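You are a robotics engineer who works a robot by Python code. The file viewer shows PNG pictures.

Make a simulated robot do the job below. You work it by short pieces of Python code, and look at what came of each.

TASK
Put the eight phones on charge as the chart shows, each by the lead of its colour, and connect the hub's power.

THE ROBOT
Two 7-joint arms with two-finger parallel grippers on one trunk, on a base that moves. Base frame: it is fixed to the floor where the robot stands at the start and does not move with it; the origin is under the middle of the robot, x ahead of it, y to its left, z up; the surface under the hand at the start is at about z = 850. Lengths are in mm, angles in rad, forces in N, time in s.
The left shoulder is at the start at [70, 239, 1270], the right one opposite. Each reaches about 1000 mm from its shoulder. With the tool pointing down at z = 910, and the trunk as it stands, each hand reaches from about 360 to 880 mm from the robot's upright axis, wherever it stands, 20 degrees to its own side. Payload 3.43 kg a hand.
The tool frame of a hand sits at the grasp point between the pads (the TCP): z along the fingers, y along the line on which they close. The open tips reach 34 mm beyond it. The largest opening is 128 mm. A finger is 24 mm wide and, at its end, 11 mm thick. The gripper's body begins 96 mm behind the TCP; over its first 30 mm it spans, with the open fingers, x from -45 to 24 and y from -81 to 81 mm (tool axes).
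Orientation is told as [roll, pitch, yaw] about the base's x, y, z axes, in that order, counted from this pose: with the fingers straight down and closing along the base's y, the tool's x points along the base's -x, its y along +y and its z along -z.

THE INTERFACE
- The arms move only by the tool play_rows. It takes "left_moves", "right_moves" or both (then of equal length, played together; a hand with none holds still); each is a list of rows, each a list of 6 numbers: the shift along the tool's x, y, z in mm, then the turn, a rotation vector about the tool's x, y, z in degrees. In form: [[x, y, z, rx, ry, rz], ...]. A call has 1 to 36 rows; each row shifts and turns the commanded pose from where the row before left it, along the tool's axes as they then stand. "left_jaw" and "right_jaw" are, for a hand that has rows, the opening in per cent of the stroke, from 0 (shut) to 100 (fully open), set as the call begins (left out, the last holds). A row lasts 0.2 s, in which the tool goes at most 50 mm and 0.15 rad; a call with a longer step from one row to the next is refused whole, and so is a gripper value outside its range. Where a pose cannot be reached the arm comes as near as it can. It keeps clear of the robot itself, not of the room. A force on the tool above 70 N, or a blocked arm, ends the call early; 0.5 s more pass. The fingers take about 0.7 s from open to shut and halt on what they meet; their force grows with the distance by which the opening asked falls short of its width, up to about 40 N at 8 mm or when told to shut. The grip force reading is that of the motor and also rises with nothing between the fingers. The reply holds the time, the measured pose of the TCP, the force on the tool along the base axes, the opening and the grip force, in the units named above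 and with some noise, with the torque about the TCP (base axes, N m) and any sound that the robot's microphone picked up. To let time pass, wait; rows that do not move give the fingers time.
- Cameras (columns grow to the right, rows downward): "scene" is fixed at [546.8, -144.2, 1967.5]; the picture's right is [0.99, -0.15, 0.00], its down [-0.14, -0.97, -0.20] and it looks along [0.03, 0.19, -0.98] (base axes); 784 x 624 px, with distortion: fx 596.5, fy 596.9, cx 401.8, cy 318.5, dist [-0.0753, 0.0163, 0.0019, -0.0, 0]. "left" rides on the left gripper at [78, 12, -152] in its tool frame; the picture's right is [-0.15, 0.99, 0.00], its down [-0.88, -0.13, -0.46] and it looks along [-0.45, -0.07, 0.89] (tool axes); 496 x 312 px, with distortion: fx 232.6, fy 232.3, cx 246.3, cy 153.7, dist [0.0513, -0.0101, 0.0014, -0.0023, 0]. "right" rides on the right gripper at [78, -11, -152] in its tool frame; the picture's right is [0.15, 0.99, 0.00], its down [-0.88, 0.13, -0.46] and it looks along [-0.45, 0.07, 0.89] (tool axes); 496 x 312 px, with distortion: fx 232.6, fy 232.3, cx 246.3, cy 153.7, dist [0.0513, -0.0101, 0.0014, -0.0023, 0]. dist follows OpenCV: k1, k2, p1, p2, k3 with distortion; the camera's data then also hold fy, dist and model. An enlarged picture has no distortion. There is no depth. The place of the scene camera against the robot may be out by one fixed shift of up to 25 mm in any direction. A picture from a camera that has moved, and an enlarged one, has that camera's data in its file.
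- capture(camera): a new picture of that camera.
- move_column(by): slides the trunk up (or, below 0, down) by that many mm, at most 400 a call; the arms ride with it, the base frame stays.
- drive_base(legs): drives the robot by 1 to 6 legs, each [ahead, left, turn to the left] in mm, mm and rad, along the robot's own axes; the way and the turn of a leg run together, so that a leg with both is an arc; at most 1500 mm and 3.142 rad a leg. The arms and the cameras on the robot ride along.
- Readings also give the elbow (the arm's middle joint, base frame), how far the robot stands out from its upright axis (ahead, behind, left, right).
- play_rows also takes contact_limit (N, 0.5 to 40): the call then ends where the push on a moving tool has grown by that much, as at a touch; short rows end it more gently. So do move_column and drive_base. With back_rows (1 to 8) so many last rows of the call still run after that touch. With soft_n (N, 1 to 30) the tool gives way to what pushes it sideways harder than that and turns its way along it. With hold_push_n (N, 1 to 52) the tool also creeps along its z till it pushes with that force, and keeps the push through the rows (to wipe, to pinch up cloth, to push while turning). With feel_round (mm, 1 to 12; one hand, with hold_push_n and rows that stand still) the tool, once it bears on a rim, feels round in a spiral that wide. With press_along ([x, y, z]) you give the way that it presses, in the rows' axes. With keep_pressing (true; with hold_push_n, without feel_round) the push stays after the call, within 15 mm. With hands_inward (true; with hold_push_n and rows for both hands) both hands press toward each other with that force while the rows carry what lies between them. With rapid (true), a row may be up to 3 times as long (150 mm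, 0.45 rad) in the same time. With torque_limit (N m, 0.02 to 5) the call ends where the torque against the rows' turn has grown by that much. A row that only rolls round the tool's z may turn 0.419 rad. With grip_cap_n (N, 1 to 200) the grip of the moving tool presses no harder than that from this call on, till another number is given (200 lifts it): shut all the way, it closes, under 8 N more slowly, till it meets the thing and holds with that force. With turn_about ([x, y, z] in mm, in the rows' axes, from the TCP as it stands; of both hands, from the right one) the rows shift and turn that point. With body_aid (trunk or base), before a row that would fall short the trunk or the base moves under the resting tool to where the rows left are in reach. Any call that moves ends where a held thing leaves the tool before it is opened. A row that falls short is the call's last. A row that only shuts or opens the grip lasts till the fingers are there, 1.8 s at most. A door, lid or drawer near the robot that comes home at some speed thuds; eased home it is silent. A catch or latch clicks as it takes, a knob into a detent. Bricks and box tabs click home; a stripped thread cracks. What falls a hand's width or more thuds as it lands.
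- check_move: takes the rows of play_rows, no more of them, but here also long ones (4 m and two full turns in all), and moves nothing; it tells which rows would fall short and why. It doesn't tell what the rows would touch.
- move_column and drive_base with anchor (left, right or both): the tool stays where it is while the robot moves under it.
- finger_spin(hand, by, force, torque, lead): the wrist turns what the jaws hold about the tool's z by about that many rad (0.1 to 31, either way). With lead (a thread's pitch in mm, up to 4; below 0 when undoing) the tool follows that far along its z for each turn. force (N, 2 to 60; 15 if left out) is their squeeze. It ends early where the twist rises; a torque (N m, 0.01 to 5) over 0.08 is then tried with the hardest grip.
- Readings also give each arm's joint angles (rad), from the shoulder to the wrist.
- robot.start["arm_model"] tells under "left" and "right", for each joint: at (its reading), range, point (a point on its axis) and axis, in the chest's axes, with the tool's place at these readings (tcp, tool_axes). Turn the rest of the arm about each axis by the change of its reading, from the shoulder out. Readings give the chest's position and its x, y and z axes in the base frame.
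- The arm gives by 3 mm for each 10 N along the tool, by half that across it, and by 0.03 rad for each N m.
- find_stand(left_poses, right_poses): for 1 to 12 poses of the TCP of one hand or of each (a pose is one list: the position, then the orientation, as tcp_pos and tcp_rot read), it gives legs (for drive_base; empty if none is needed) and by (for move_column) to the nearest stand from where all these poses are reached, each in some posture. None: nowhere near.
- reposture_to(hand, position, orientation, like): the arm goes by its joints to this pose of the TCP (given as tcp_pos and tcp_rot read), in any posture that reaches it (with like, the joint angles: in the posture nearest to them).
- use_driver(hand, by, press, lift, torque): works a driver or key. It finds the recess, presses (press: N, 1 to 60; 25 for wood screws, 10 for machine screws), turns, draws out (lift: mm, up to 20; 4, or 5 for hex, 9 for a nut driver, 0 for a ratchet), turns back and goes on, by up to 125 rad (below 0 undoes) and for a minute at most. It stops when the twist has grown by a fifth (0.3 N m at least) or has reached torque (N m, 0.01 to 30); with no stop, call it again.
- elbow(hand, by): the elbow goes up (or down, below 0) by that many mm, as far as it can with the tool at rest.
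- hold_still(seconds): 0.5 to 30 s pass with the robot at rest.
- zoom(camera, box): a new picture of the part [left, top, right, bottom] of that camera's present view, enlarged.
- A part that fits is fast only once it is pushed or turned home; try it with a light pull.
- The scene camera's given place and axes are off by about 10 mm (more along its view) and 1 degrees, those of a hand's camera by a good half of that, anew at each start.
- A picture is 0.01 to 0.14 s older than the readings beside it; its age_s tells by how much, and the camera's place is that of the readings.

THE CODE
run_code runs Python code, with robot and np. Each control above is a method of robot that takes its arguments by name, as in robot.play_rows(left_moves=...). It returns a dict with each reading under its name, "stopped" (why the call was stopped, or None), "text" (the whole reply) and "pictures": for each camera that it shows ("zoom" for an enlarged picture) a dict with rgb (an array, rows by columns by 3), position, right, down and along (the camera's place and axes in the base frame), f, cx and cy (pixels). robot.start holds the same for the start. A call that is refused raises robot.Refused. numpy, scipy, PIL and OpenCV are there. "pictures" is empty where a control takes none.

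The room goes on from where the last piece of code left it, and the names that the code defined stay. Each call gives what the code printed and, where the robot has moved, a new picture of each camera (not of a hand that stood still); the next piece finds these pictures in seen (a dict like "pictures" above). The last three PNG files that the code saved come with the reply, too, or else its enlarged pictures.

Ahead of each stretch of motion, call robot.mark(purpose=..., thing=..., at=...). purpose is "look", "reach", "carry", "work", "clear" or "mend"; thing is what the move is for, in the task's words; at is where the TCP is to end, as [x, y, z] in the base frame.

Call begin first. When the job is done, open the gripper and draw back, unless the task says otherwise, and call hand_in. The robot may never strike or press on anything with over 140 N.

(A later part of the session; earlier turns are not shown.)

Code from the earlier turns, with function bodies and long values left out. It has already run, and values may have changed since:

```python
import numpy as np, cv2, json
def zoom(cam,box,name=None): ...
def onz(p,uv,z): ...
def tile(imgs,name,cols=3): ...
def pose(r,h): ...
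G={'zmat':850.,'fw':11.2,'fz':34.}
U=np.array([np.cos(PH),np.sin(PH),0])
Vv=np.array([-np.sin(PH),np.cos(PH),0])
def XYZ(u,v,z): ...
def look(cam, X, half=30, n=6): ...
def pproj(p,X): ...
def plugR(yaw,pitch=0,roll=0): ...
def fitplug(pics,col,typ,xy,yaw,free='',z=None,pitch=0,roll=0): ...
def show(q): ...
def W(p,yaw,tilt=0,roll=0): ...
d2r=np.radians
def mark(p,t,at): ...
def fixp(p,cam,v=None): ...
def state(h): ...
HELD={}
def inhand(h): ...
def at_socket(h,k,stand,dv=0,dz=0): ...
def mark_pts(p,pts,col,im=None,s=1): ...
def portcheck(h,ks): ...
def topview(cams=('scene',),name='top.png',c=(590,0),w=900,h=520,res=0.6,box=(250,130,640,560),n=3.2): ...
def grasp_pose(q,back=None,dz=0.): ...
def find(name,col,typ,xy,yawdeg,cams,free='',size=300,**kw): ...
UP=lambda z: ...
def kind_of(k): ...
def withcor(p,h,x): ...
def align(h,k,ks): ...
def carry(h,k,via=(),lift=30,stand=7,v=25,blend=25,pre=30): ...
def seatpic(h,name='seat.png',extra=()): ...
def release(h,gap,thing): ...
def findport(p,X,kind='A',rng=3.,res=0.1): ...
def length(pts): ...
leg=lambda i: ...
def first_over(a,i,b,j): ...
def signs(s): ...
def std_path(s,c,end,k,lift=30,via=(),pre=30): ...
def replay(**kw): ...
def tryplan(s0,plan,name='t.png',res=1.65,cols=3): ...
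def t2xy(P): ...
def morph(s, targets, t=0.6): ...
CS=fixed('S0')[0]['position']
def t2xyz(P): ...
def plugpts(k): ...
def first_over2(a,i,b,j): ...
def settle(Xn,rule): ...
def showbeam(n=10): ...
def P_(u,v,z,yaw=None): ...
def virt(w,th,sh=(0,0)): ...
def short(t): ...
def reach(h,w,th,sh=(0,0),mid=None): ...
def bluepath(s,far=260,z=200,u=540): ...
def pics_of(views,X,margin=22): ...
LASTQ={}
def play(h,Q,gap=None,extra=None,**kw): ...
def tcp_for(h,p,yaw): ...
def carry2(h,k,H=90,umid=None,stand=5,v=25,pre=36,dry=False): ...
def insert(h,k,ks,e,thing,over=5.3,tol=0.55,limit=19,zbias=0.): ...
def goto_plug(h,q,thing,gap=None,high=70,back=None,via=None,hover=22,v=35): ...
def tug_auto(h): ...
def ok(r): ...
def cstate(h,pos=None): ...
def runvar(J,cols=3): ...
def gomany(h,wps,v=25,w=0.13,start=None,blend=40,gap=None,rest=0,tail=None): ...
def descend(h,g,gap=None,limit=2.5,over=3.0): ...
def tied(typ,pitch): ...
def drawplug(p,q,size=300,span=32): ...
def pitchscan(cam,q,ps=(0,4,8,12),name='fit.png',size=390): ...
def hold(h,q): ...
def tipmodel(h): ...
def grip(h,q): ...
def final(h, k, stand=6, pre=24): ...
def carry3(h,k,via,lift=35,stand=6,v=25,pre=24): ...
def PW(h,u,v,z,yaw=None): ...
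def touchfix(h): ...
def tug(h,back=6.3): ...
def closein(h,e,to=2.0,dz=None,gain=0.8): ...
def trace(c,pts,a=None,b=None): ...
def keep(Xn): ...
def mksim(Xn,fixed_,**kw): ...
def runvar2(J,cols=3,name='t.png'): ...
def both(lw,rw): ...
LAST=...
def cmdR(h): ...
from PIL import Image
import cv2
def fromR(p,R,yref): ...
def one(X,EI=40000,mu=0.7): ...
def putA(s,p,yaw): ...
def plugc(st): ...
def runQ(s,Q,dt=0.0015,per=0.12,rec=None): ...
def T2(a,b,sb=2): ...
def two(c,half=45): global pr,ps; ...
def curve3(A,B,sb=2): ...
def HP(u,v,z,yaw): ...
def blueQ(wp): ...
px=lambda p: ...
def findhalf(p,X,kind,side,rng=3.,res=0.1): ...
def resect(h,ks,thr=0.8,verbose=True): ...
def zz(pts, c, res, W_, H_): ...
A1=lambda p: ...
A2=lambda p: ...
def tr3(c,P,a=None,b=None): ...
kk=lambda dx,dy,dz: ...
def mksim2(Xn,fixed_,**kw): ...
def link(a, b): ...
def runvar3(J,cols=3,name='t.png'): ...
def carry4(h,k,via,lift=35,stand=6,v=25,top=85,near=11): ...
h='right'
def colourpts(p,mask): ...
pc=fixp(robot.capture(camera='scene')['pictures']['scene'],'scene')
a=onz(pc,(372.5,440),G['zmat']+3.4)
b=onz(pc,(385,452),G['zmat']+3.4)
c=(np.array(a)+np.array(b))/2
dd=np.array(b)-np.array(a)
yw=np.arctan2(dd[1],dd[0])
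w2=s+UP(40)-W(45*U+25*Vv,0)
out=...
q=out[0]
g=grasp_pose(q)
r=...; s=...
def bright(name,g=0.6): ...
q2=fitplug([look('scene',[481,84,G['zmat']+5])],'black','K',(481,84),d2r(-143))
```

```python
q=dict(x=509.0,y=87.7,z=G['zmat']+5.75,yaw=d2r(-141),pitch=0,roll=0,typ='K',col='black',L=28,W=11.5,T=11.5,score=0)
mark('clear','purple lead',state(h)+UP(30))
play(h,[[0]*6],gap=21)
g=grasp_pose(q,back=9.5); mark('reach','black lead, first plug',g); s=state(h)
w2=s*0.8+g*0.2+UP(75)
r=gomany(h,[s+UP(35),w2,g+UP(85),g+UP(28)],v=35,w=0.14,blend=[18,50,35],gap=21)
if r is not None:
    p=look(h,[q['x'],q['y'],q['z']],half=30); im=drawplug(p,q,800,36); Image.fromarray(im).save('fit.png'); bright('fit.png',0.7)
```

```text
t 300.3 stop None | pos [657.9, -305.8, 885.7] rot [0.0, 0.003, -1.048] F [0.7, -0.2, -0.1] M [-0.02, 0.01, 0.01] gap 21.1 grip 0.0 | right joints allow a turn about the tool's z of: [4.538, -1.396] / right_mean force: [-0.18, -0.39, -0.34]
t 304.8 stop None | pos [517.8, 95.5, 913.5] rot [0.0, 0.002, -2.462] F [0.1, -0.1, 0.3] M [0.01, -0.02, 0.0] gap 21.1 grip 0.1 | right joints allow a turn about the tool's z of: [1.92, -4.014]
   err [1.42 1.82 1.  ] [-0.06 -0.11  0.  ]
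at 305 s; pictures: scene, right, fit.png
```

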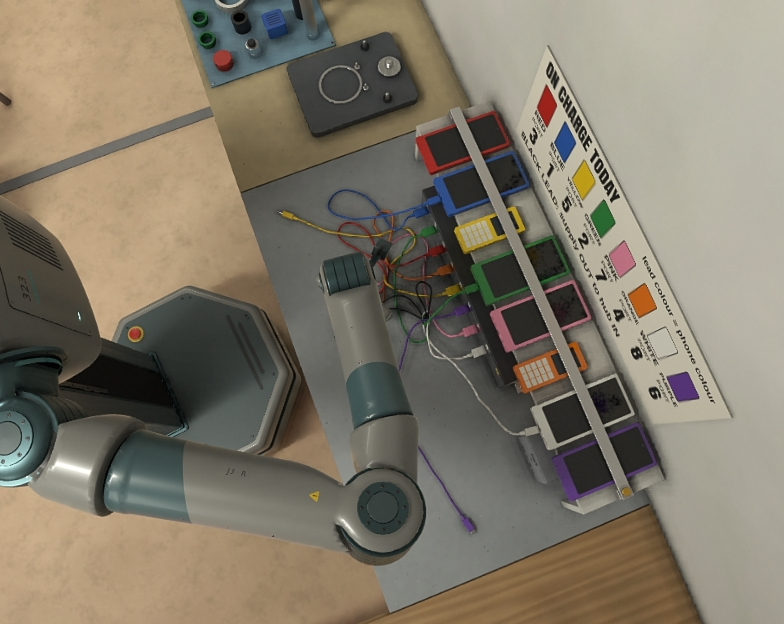

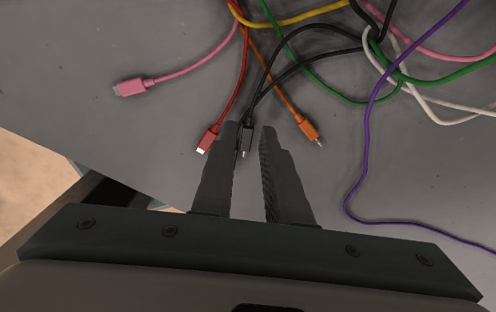

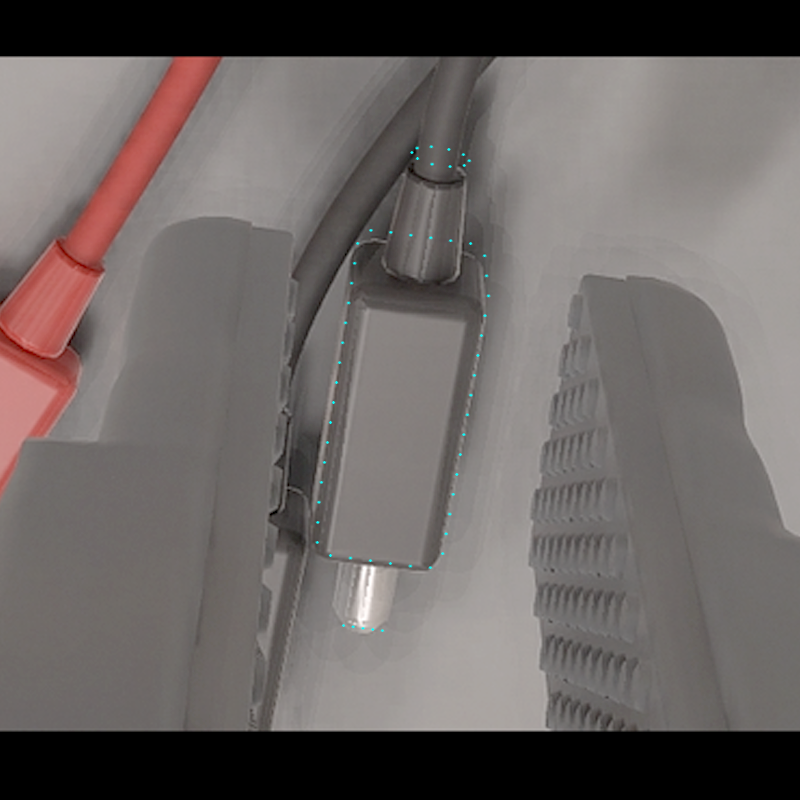

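```python
pk=look(h,[q['x'],q['y'],q['z']],half=24)
Image.fromarray(cv2.resize(np.clip(255*(pk['rgb']/255.)**0.7,0,255).astype(np.uint8),None,fx=3,fy=3,interpolation=cv2.INTER_CUBIC)).save('z1.png')
```

```text
at 305 s; pictures: z1.png
```

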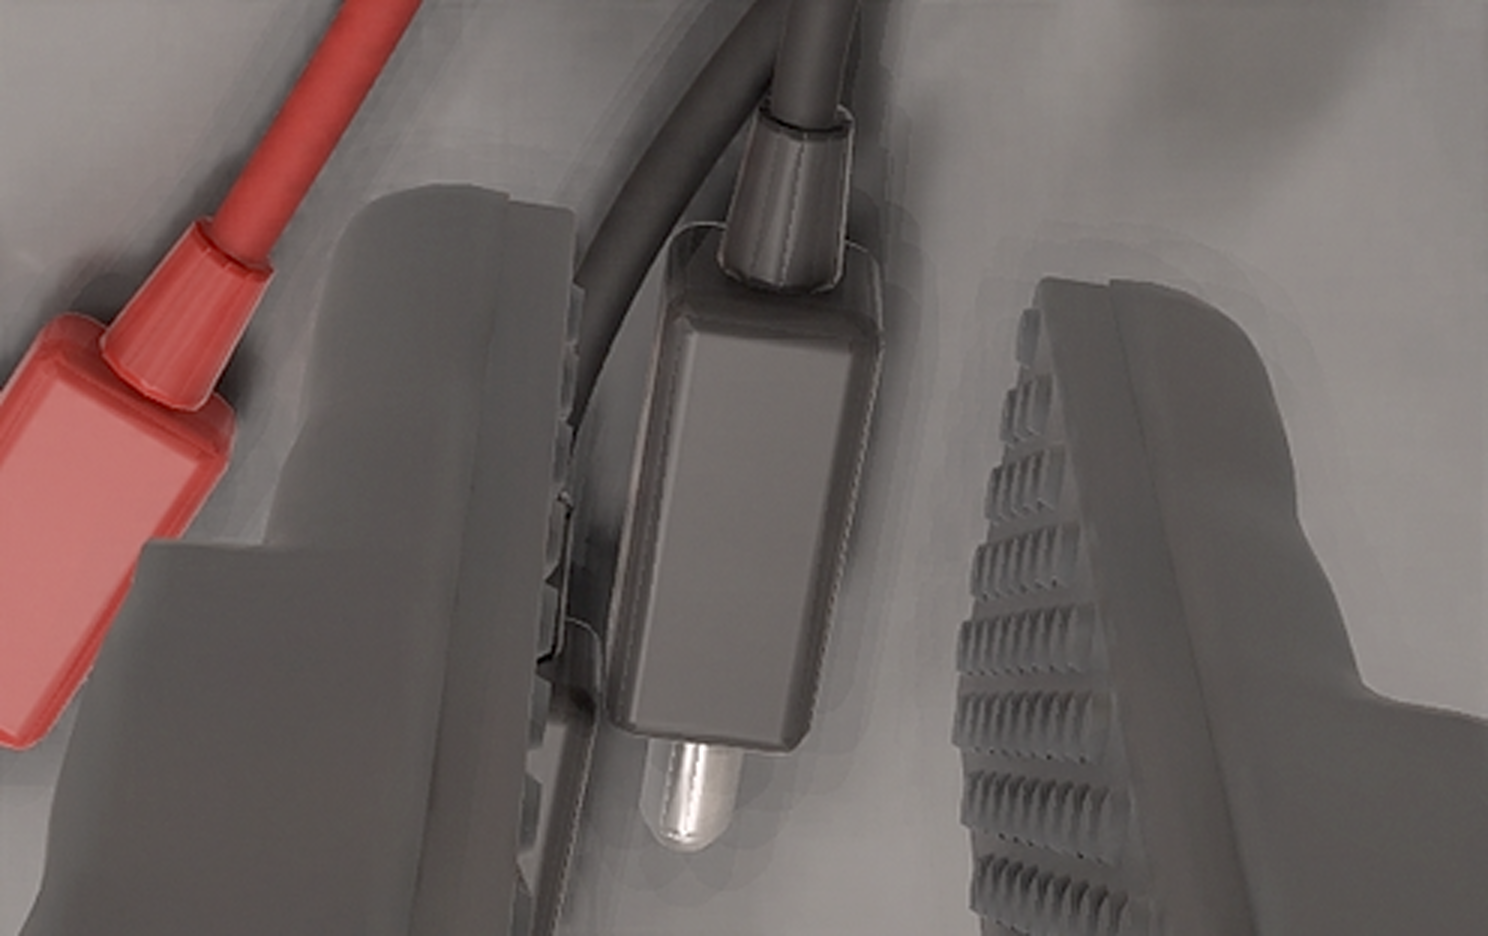

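```python
from scipy.optimize import least_squares
def orthoray(k,r,c=(510,90),res=0.12,W_=916,H_=1000):
    X=np.array([c[0]-(r-(H_-1)/2)*res,c[1]-(k-(W_-1)/2)*res,G['zmat']+3]); d=X-CS; return X,d/np.linalg.norm(d)
def kfit(p,obs,q0,sc=None,S=3.,free_r=False):
    # obs: name -> pixel in the enlarged hand picture; sc: name -> scene ray
    def model(rr):
        a=14-rr; b=5.75-rr
        return dict(end=[-23,0,0],base=[-14,0,0],tip=[14+9.5-2.75,0,0],rl=[-a,b,5.75],rr=[-a,-b,5.75],fl=[a,b,5.75],fr=[a,-b,5.75])
    def res(x):
        R=plugR(x[2],x[3],x[4]); c=np.array([x[0],x[1],tied('K',x[3])+5.0*abs(x[4])]); M=model(x[5]); out=[]
        k=p['f']/((c-p['position'])@p['along'])
        for n,uv in obs.items(): out+=list((pproj(p,(c+R@M[n])[None])[0]-(np.array(uv)+0.5)/S+0.5)/k)
        for n,(X,d) in (sc or {}).items(): out+=list(np.cross(c+R@M[n]+[x[6],x[7],0]-X,d)*0.7)
        return np.r_[out,(x[5]-1.6)*0.3,x[4]*1.5,x[6]*0.02,x[7]*0.02]
    r=least_squares(res,[q0['x'],q0['y'],q0['yaw'],0.03,0,1.6,0,0],x_scale=[1,1,.05,.05,.05,1,1,1]); x=r.x
    q=dict(q0,x=x[0],y=x[1],yaw=x[2],pitch=x[3],roll=x[4],z=tied('K',x[3])+5.0*abs(x[4])); print(show(q),'r %.2f'%x[5],'rms %.2f'%np.sqrt(np.mean(r.fun**2)),x[6:]); return q
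obs=dict(end=(807,113),base=(782,260),tip=(686,812),rr=(690,332),rl=(851,348),fl=(785,737),fr=(635,722))
sc=dict(end=orthoray(346.5,361),base=orthoray(392.5,416.5),tip=orthoray(580,640))
qa=kfit(pk,obs,q); qb=kfit(pk,obs,q,sc)
tile([drawplug(pk,qa,600,26),drawplug(pk,qb,600,26)],'fit.png',2)
```

```text
x 508.42 y 87.50 z 855.17 yaw -140.82 pitch 3.50 roll 0.26 L 28.00 W 11.50 T 11.50 score 0.00 r 1.63 rms 0.21 [0. 0.]
x 508.42 y 87.50 z 855.17 yaw -140.80 pitch 3.50 roll 0.28 L 28.00 W 11.50 T 11.50 score 0.00 r 1.63 rms 0.18 [0.78 0.39]
at 305 s; pictures: fit.png
```

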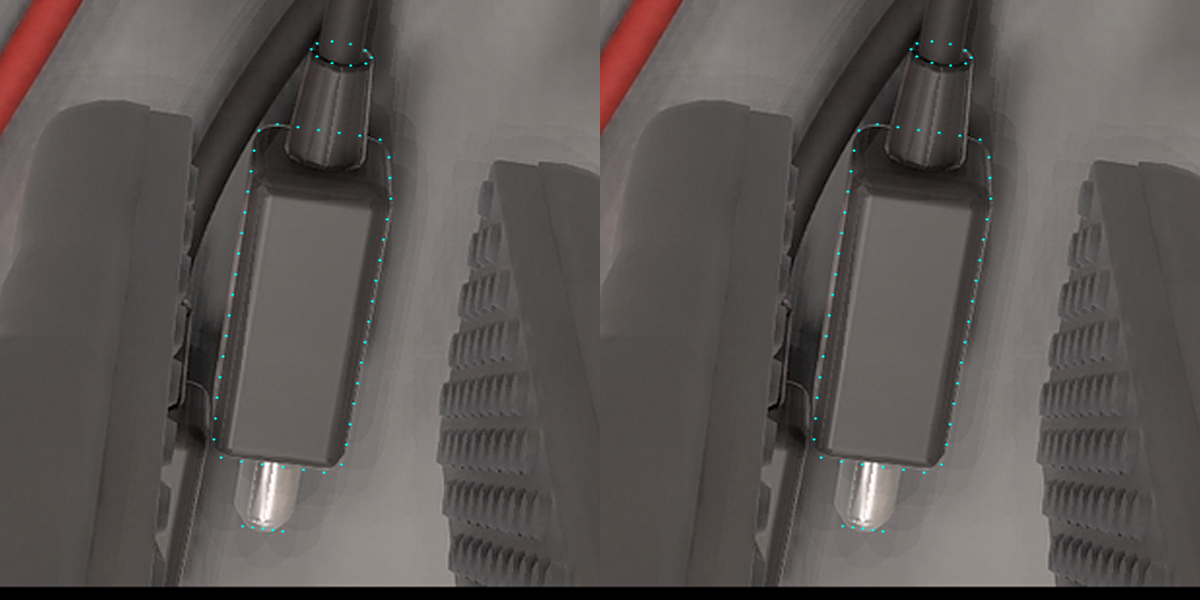

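```python
q=qb; g=grasp_pose(q,back=10.0,dz=4.5)
r=descend(h,g,gap=19,over=0.0); touched=r['stopped'] is not None
pk=look(h,[q['x'],q['y'],q['z']],half=24); im=cv2.resize(np.clip(255*(pk['rgb']/255.)**0.7,0,255).astype(np.uint8),None,fx=3,fy=3,interpolation=cv2.INTER_CUBIC)
Image.fromarray(im).save('z1.png'); t,R=pose(LAST,h); print(R.T@(np.array([q['x'],q['y'],q['z']])-t))
```

```text
t 306.8 stop None | pos [516.0, 92.8, 890.5] rot [0.0, 0.0, -2.462] F [0.4, -0.2, 2.4] M [-0.02, 0.01, -0.01] gap 18.7 grip 0.0 | right joints allow a turn about the tool's z of: [2.094, -4.014]
   err [-0.17 -1.02  1.2 ] [-0.26 -0.    0.  ]
[-9.23 -0.64 35.33]
at 307 s; pictures: scene, right, z1.png
```

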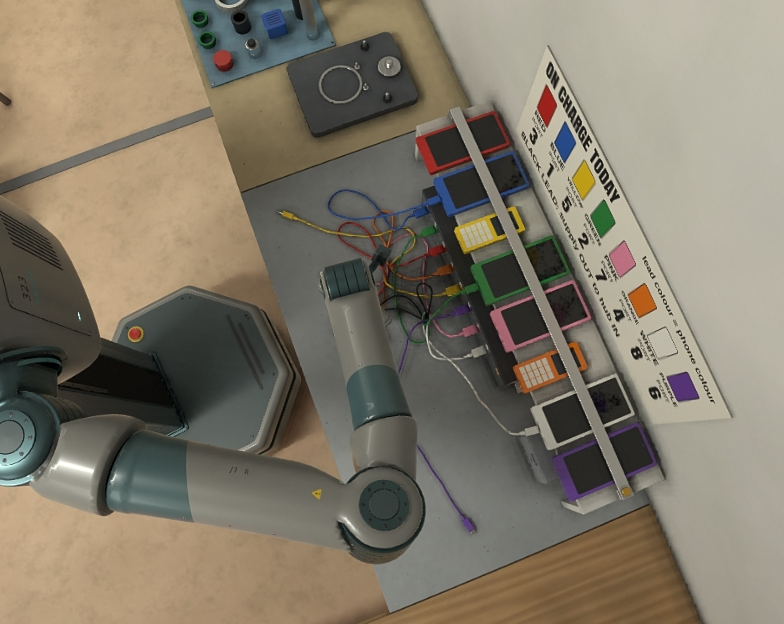

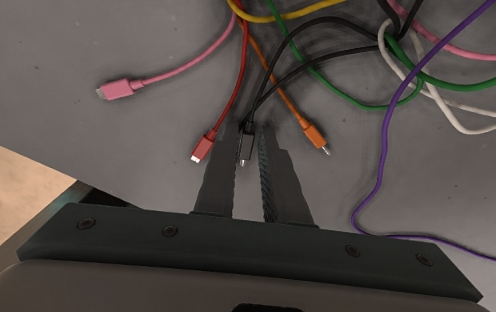

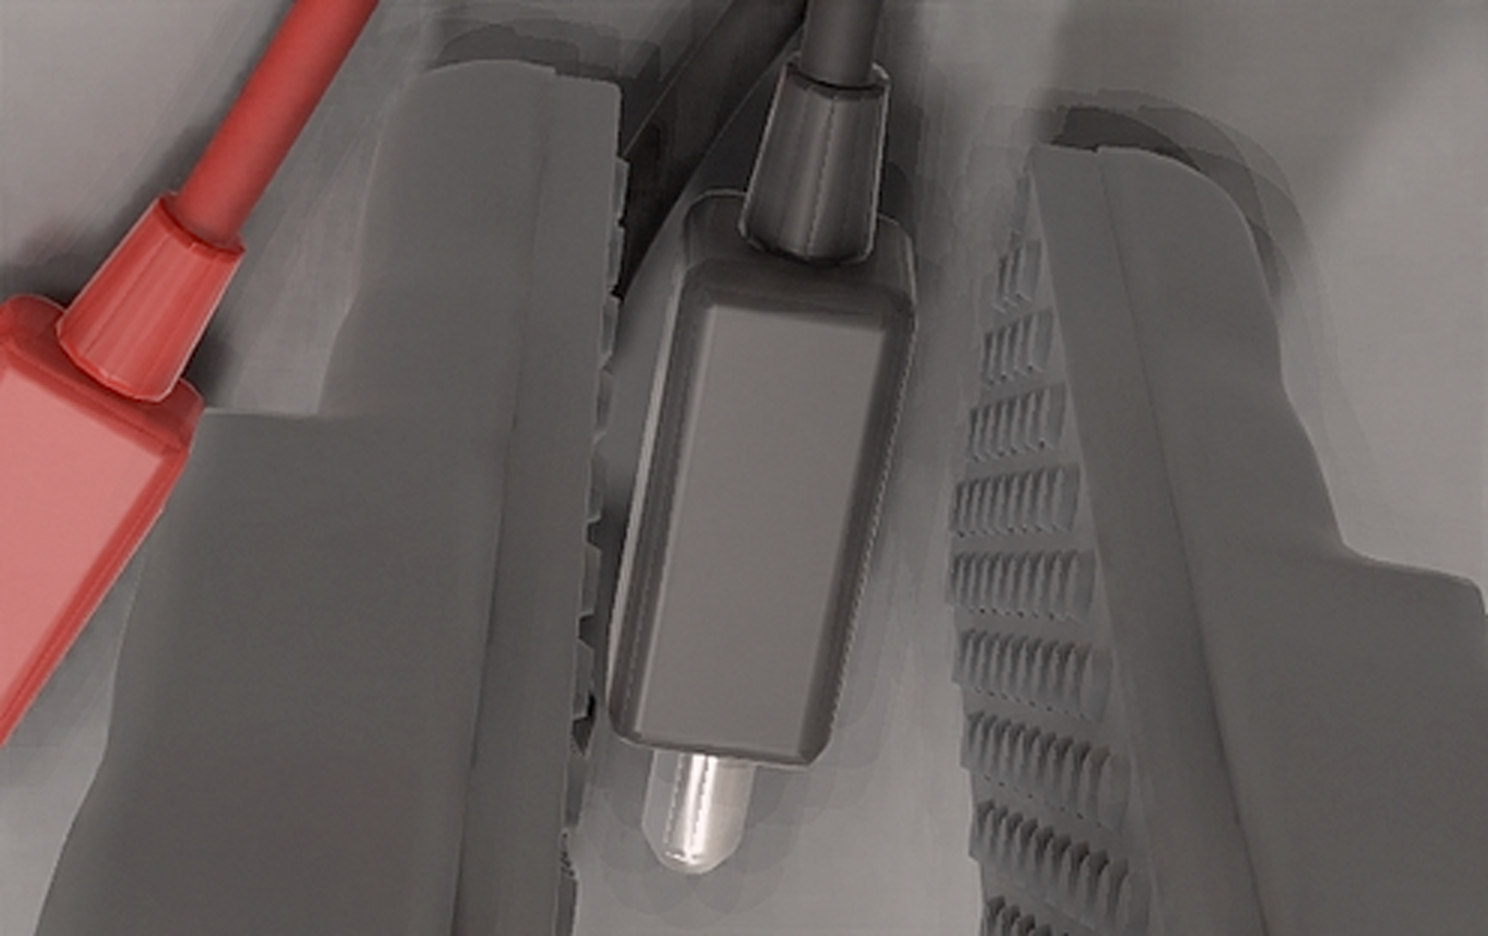

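```python
obs=dict(end=(837,77),base=(808,232),tip=(695,830),rr=(712,303),rl=(882,320),fl=(797,752),fr=(640,735))
q2=kfit(pk,obs,q); t,R=pose(LAST,h); print(R.T@(np.array([q2['x'],q2['y'],q2['z']])-t))
def gripK(h,q2):
    hold(h,q2); play(h,[[0]*6],gap=0); HELD[h]['ref']=inhand(h)
    im=cv2.resize(HELD[h]['ref']['rgb'],None,fx=2.6,fy=2.6,interpolation=cv2.INTER_CUBIC); im=np.clip(255*(im/255.)**0.7,0,255).astype(np.uint8); mark_pts(HELD[h]['ref'],tipmodel(h)[1],(0,255,255),im,2.6)
    Image.fromarray(im).save('fit.png')
gripK(h,q2); print(HELD[h]['c'],HELD[h]['tip'],np.degrees(HELD[h]['tilt']))
```

```text
x 508.15 y 86.67 z 854.44 yaw -141.90 pitch -0.07 roll 0.59 L 28.00 W 11.50 T 11.50 score 0.00 r 1.61 rms 0.17 [0. 0.]
[-9.96 -0.16 36.06]
t 307.4 stop None | pos [515.8, 92.9, 890.0] rot [0.001, -0.003, -2.454] F [-0.2, 0.8, 1.7] M [-0.03, 0.04, -0.01] gap 11.2 grip 39.9 | right joints allow a turn about the tool's z of: [2.094, -4.014] / right_mean force: [0.19, 0.15, 1.78]
[-9.96 -0.1  36.06] [-33.46  -0.1   36.03] -0.06636282781228027
at 307 s; pictures: scene, right, fit.png
```

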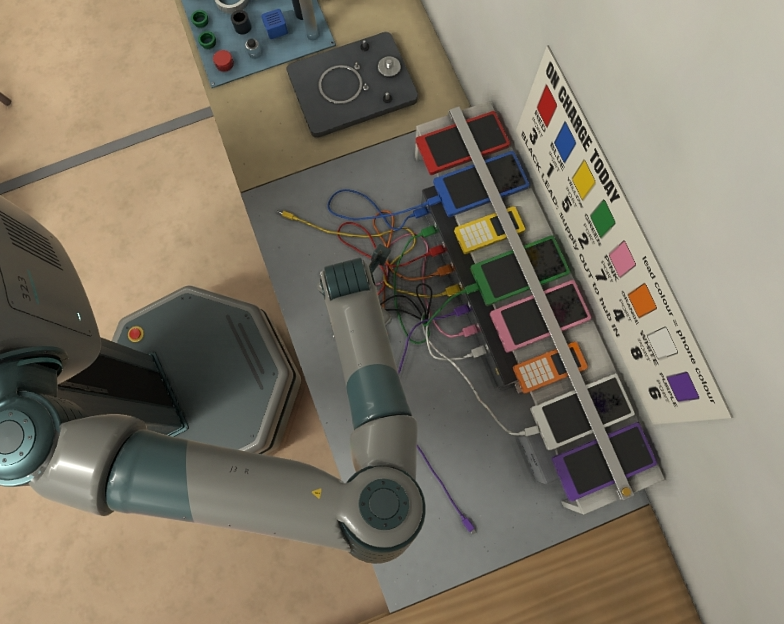

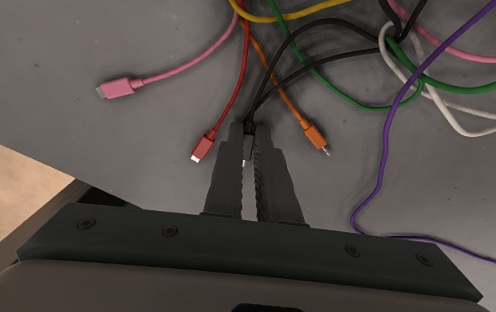

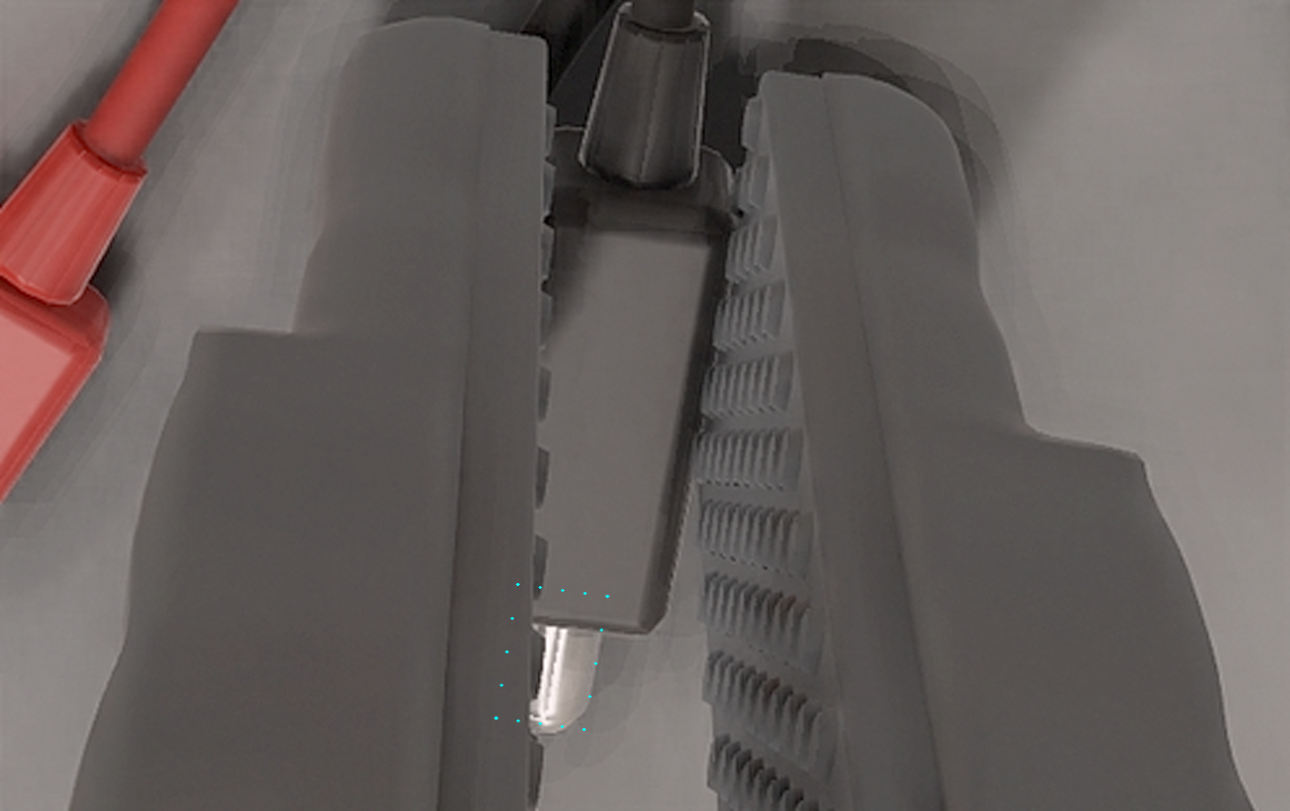

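```python
mark('carry','black lead, to the hub IN',at_socket(h,'IN',6))
r=carry4(h,'IN',[PW(h,525,-95,70,-115),PW(h,580,-175,100,-50)],lift=35,v=20,top=62,near=9)
ks=['IN','h8','h7','h6']
if r is not None:
    e=align(h,'IN',ks); topview()
```

```text
t 314.0 stop None | pos [711.5, -56.7, 925.0] rot [-0.002, -0.004, 0.225] F [-0.7, -0.4, -0.2] M [0.02, 0.0, -0.06] gap 11.2 grip 40.1 | right joints allow a turn about the tool's z of: [5.411, -0.524]
   err [-0.51 -2.38 -1.7 ] [-0.16  0.3  -0.11]
  port IN [-0.  -0.7 -0.2] 0.84
  plug h8 [ 0.16 -1.05  0.  ] yaw -0.2 score 0.31
  plug h7 [ 0.33 -0.38  0.  ] yaw -1.8 score 0.45
  plug h6 [ 0.26 -1.3   0.  ] yaw 1.3 score 0.37
resect ['IN', 'h8', 'h7', 'h6'] shift [-0.27  0.61  0.49] rot [ 0.   -0.02  0.12] res [-0.3  0.7  1.4 -0.2 -3.  -1.2  1.5  0.2]
tip-socket [-7.11 -1.7  -1.03] raw [-6.85 -2.37 -1.53] lift 34.5 yaw,tilt,roll err [-0.16  0.3  -0.11]
at 314 s; pictures: scene, right, align.png, top.png
```

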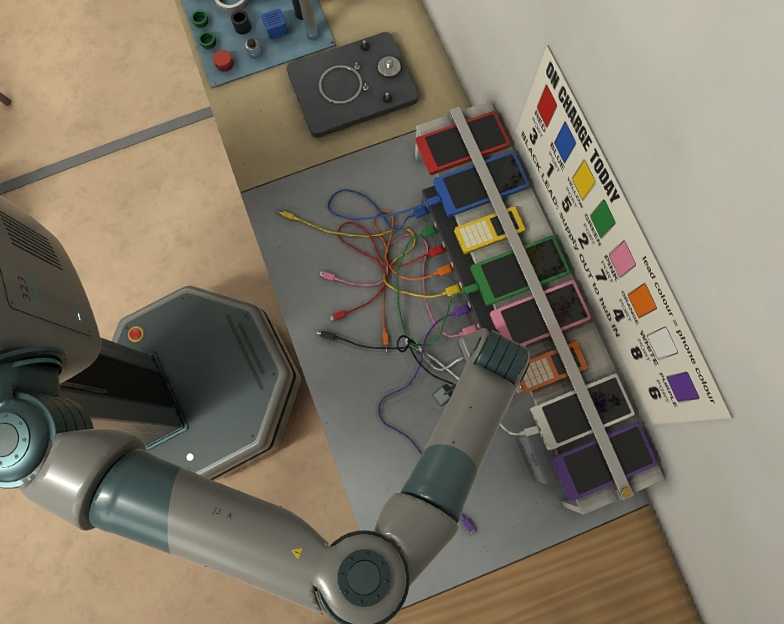

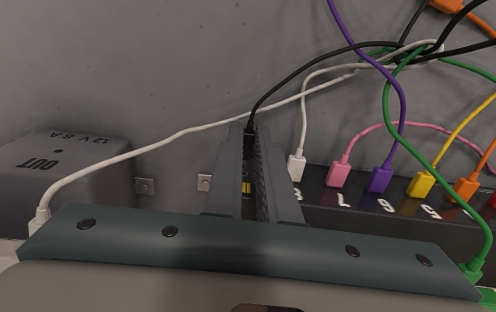

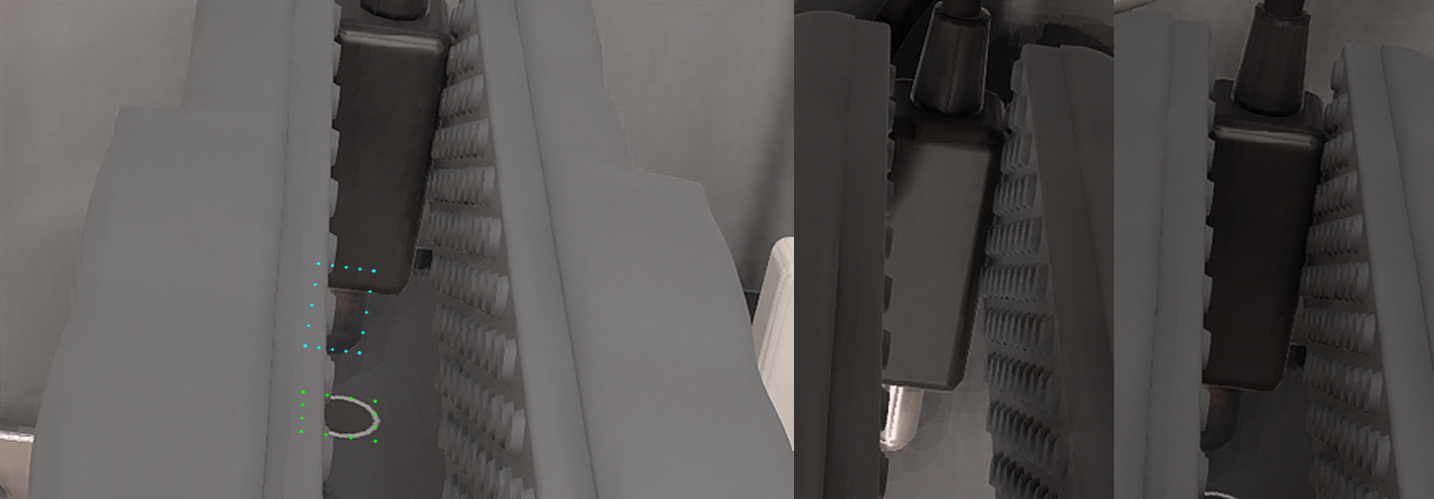

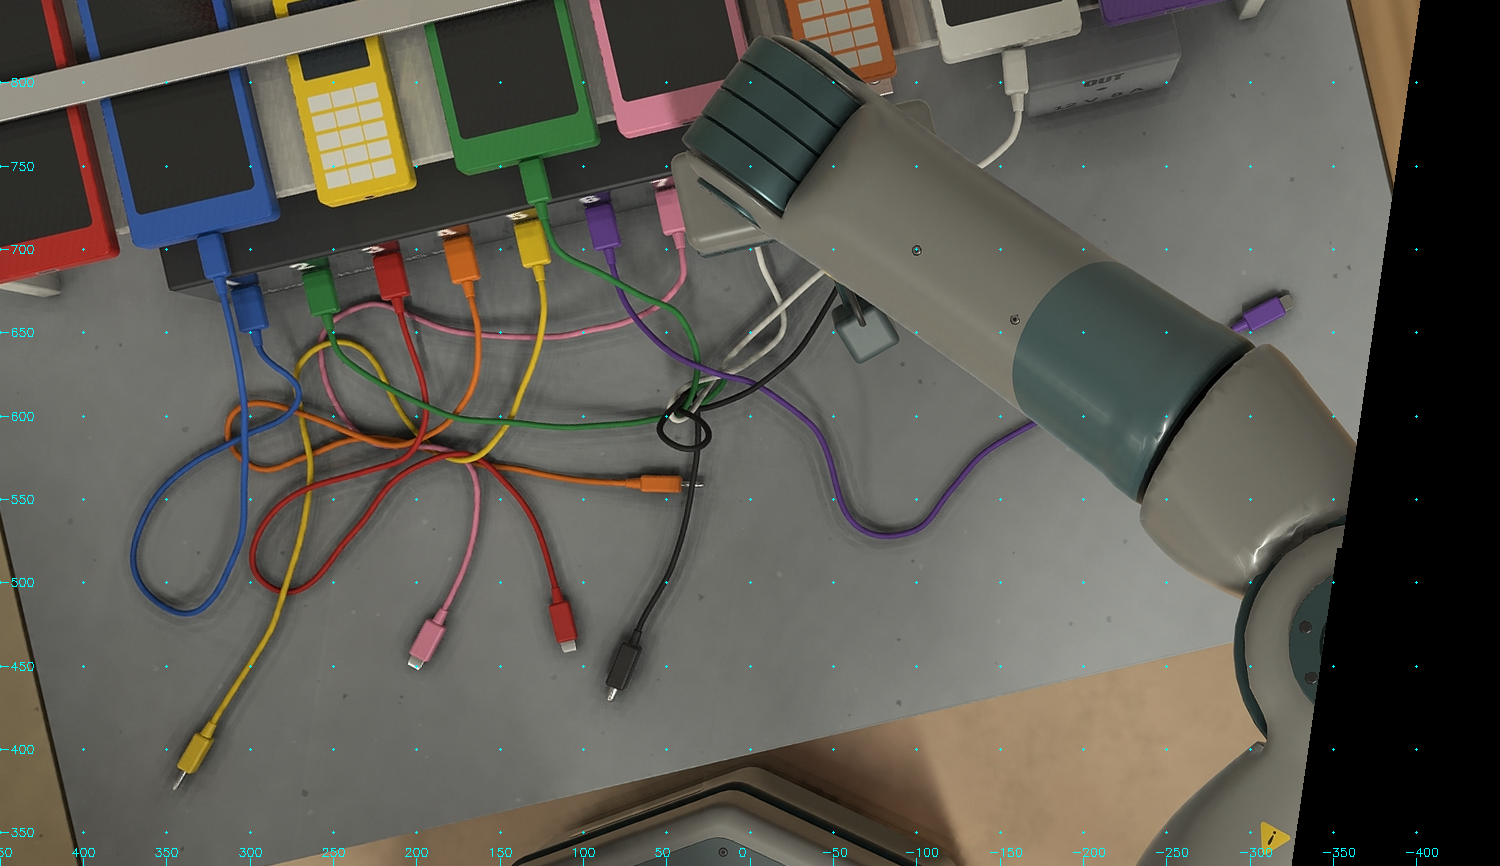

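```python
ks=['IN','h8','h6']
r=insert(h,'IN',ks,e,'black lead into the hub IN',over=6)
if ok(r): tug_auto(h)
```

```text
t 315.2 stop None | pos [715.9, -54.5, 926.8] rot [0.0, -0.004, 0.225] F [-0.1, 0.3, -0.3] M [0.0, 0.02, -0.03] gap 11.2 grip 40.2 | right joints allow a turn about the tool's z of: [5.411, -0.524]
   err [ 0.02 -0.21  0.98] [0.   0.   0.11]
  port IN [ 0.  -1.3  0. ] 0.50
  plug h8 [-0.03 -1.12  0.  ] yaw 0.1 score 0.36
  plug h6 [ 0.39 -0.27  0.  ] yaw 0.1 score 0.45
resect ['h8', 'h6'] shift [ 0.27  1.13 -0.52] rot [-0.1  -0.02  0.04] res [ 1.3  0.9 -1.  -1. ]
tip-socket [-1.8  -0.07 -0.25] raw [-2.07 -1.15  0.27] lift 36.299999999999955 yaw,tilt,roll err [-0.16  0.3   0.  ]
t 318.6 stop None | pos [729.1, -50.6, 926.6] rot [-0.001, 0.016, 0.226] F [-12.1, -1.8, 0.0] M [-0.07, 0.41, 0.03] gap 10.7 grip 39.0 | right joints allow a turn about the tool's z of: [5.411, -0.349] / heard: snap
   err [-3.64 -0.07 -0.45] [ 0.06 -1.15 -0.06]
   moved [13.74  0.82 -0.2 ] F [-12.19   0.98   0.  ]
t 320.1 stop None | pos [728.1, -51.5, 925.2] rot [-0.002, -0.006, 0.226] F [5.9, 1.8, -2.3] M [0.05, -0.14, 0.02] gap 10.7 grip 40.1 | right joints allow a turn about the tool's z of: [5.411, -0.524] / right_mean force: [4.94, 1.38, -1.45]
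   err [ 6.28  0.79 -1.4 ] [ 0.    1.26 -0.06]
   moved [-1.18 -0.65 -1.4 ] pull [ 5.12  0.23 -1.45]
at 320 s; pictures: scene, right, align.png, seat.png
```

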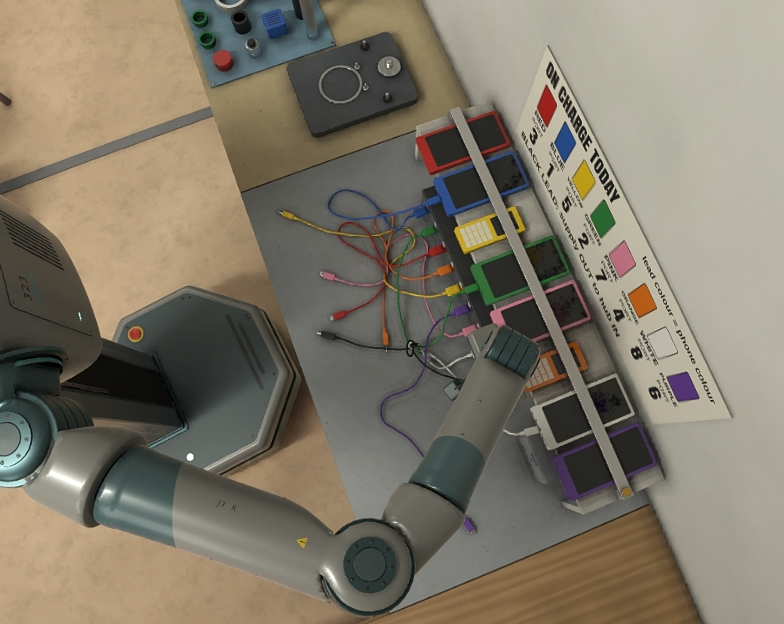

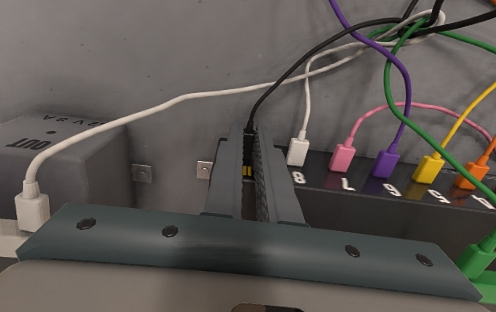

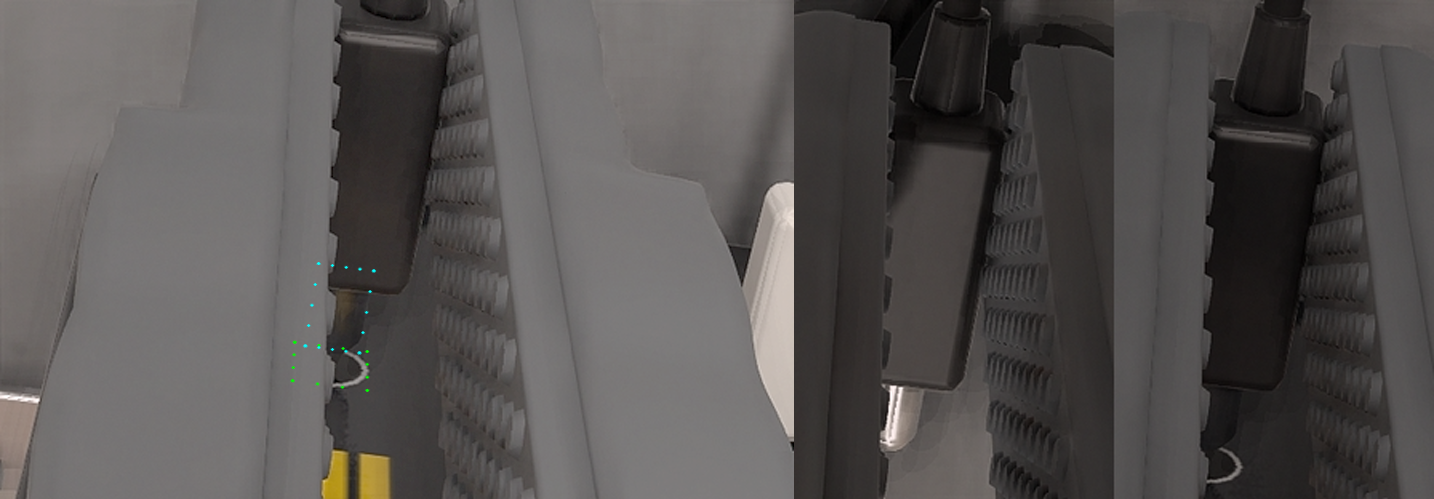

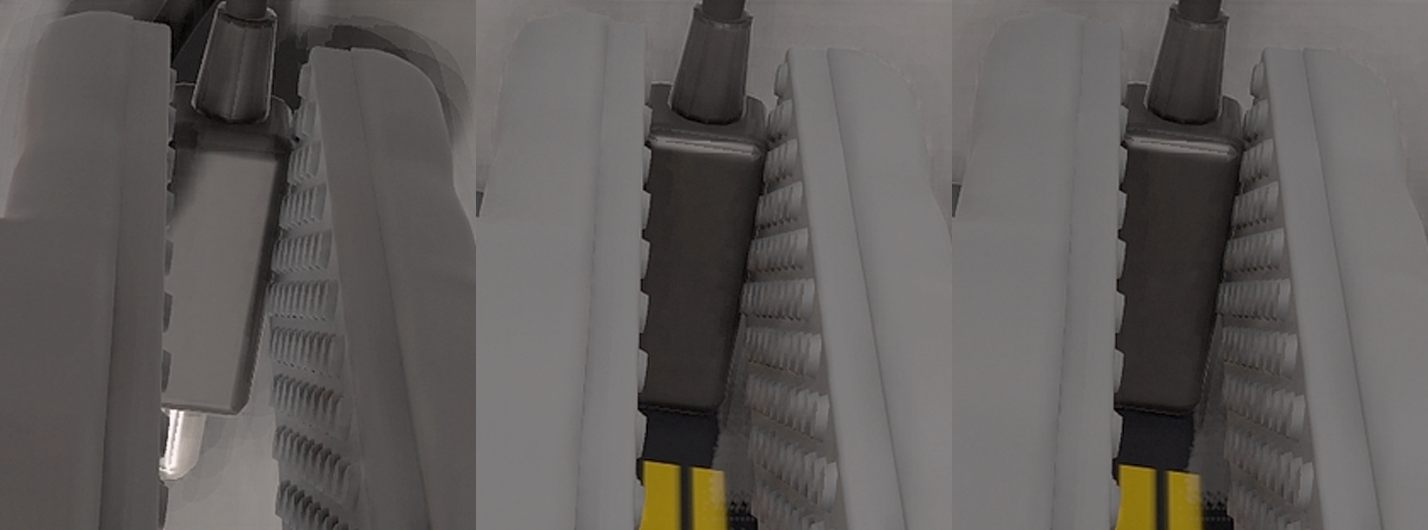

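```python
SEATED_K={'IN'}
topview(name='z1.png',c=(570,40),w=240,h=290,res=0.27,box=(305,285,470,400),n=5); bright('z1.png',0.7)
p=fixp(zoom('right',[330,0,496,105]),'right'); Image.fromarray(cv2.resize(np.clip(255*(p['rgb']/255.)**0.7,0,255).astype(np.uint8),None,fx=2.4,fy=2.4,interpolation=cv2.INTER_CUBIC)).save('z2.png')
q=find('black2','black','K',(450,77),162,['scene'],size=500)
```

```text
black2 x 451.37 y 76.70 z 854.37 yaw 167.65 pitch 0.00 roll 0.00 L 28.00 W 11.50 T 11.50 score 0.14
at 320 s; pictures: z1.png, z2.png, fit.png
```

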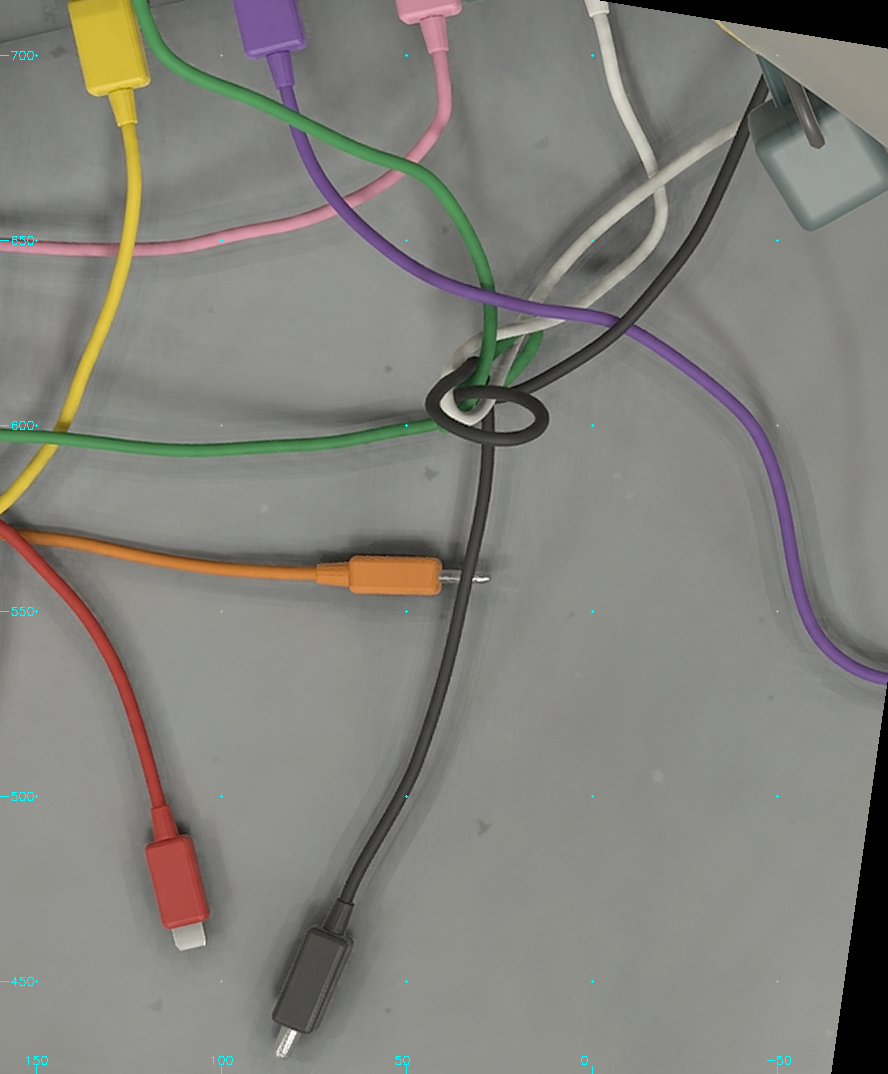

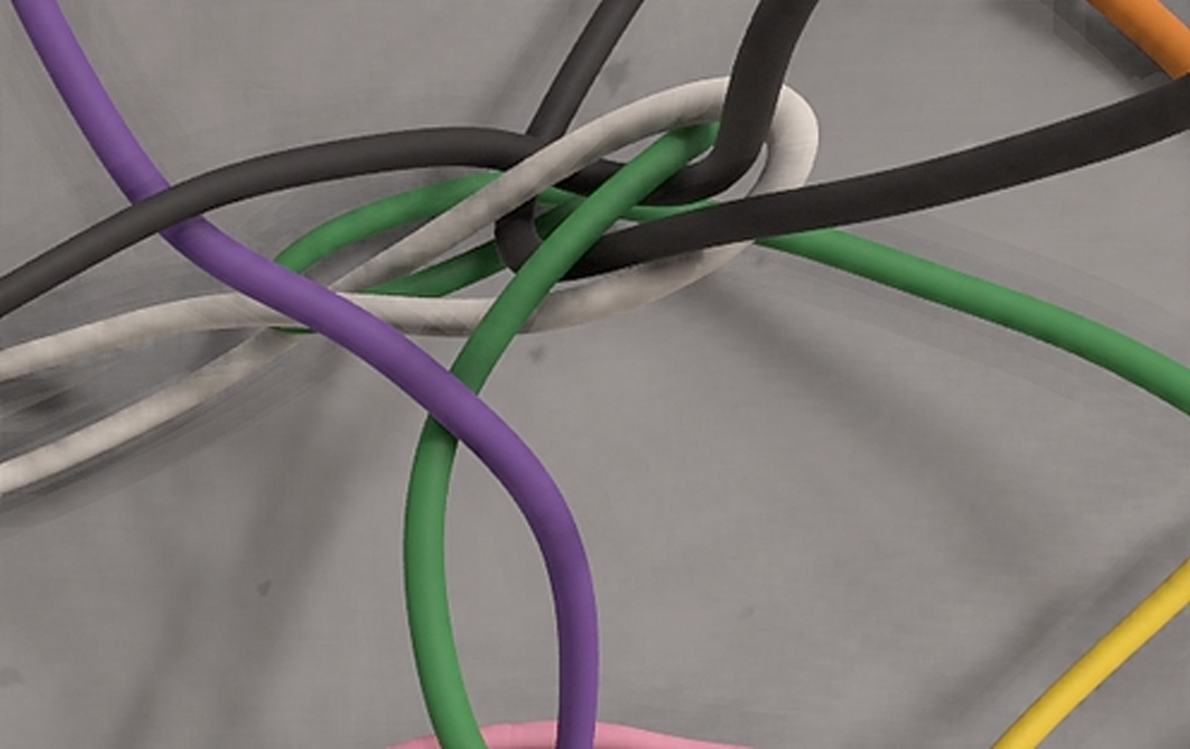

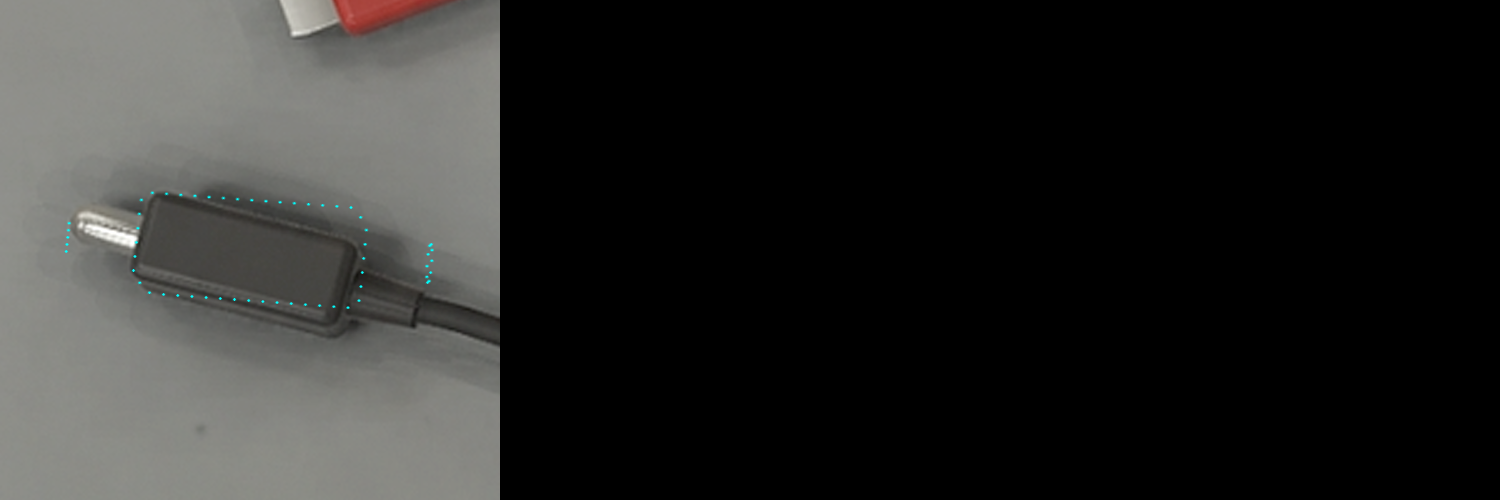

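```python
q=dict(x=450.3,y=74.7,z=G['zmat']+5.75,yaw=d2r(157.3-360),pitch=0,roll=0,typ='K',col='black',L=28,W=11.5,T=11.5,score=0)
release(h,21,'black lead')
g=grasp_pose(q,back=3.0); mark('reach','black lead, second plug',g); s=state(h)
w2=s+UP(65)-W(45*U,0); w2[3]-=0.25
w3=W(XYZ(520,-190,0)*[1,1,0]+[0,0,1000],d2r(-100))
w4=g+UP(70); w4[3]+=0.15
r=gomany(h,[s+UP(30)-W(3*U,0),w2,w3,w4,g+UP(26)],v=32,w=0.145,blend=[12,30,60,30],gap=22)
if r is not None:
    pk=look(h,[q['x'],q['y'],q['z']],half=24); im=cv2.resize(np.clip(255*(pk['rgb']/255.)**0.7,0,255).astype(np.uint8),None,fx=3,fy=3,interpolation=cv2.INTER_CUBIC)
    Image.fromarray(im).save('z1.png')
```

```text
t 321.8 stop None | pos [726.1, -51.7, 926.9] rot [0.001, 0.004, 0.227] F [-0.6, 0.1, 0.4] M [0.0, -0.01, 0.02] gap 20.7 grip 0.1 | right joints allow a turn about the tool's z of: [5.411, -0.524]
t 328.2 stop None | pos [451.5, 74.6, 909.2] rot [0.001, -0.002, 2.748] F [0.5, 0.0, -0.5] M [-0.03, 0.03, 0.0] gap 22.0 grip 0.0 | right joints allow a turn about the tool's z of: [0.698, -5.411]
   err [-1.57  1.06 -1.3 ] [0.15 0.11 0.06]
at 328 s; pictures: scene, right, z1.png
```

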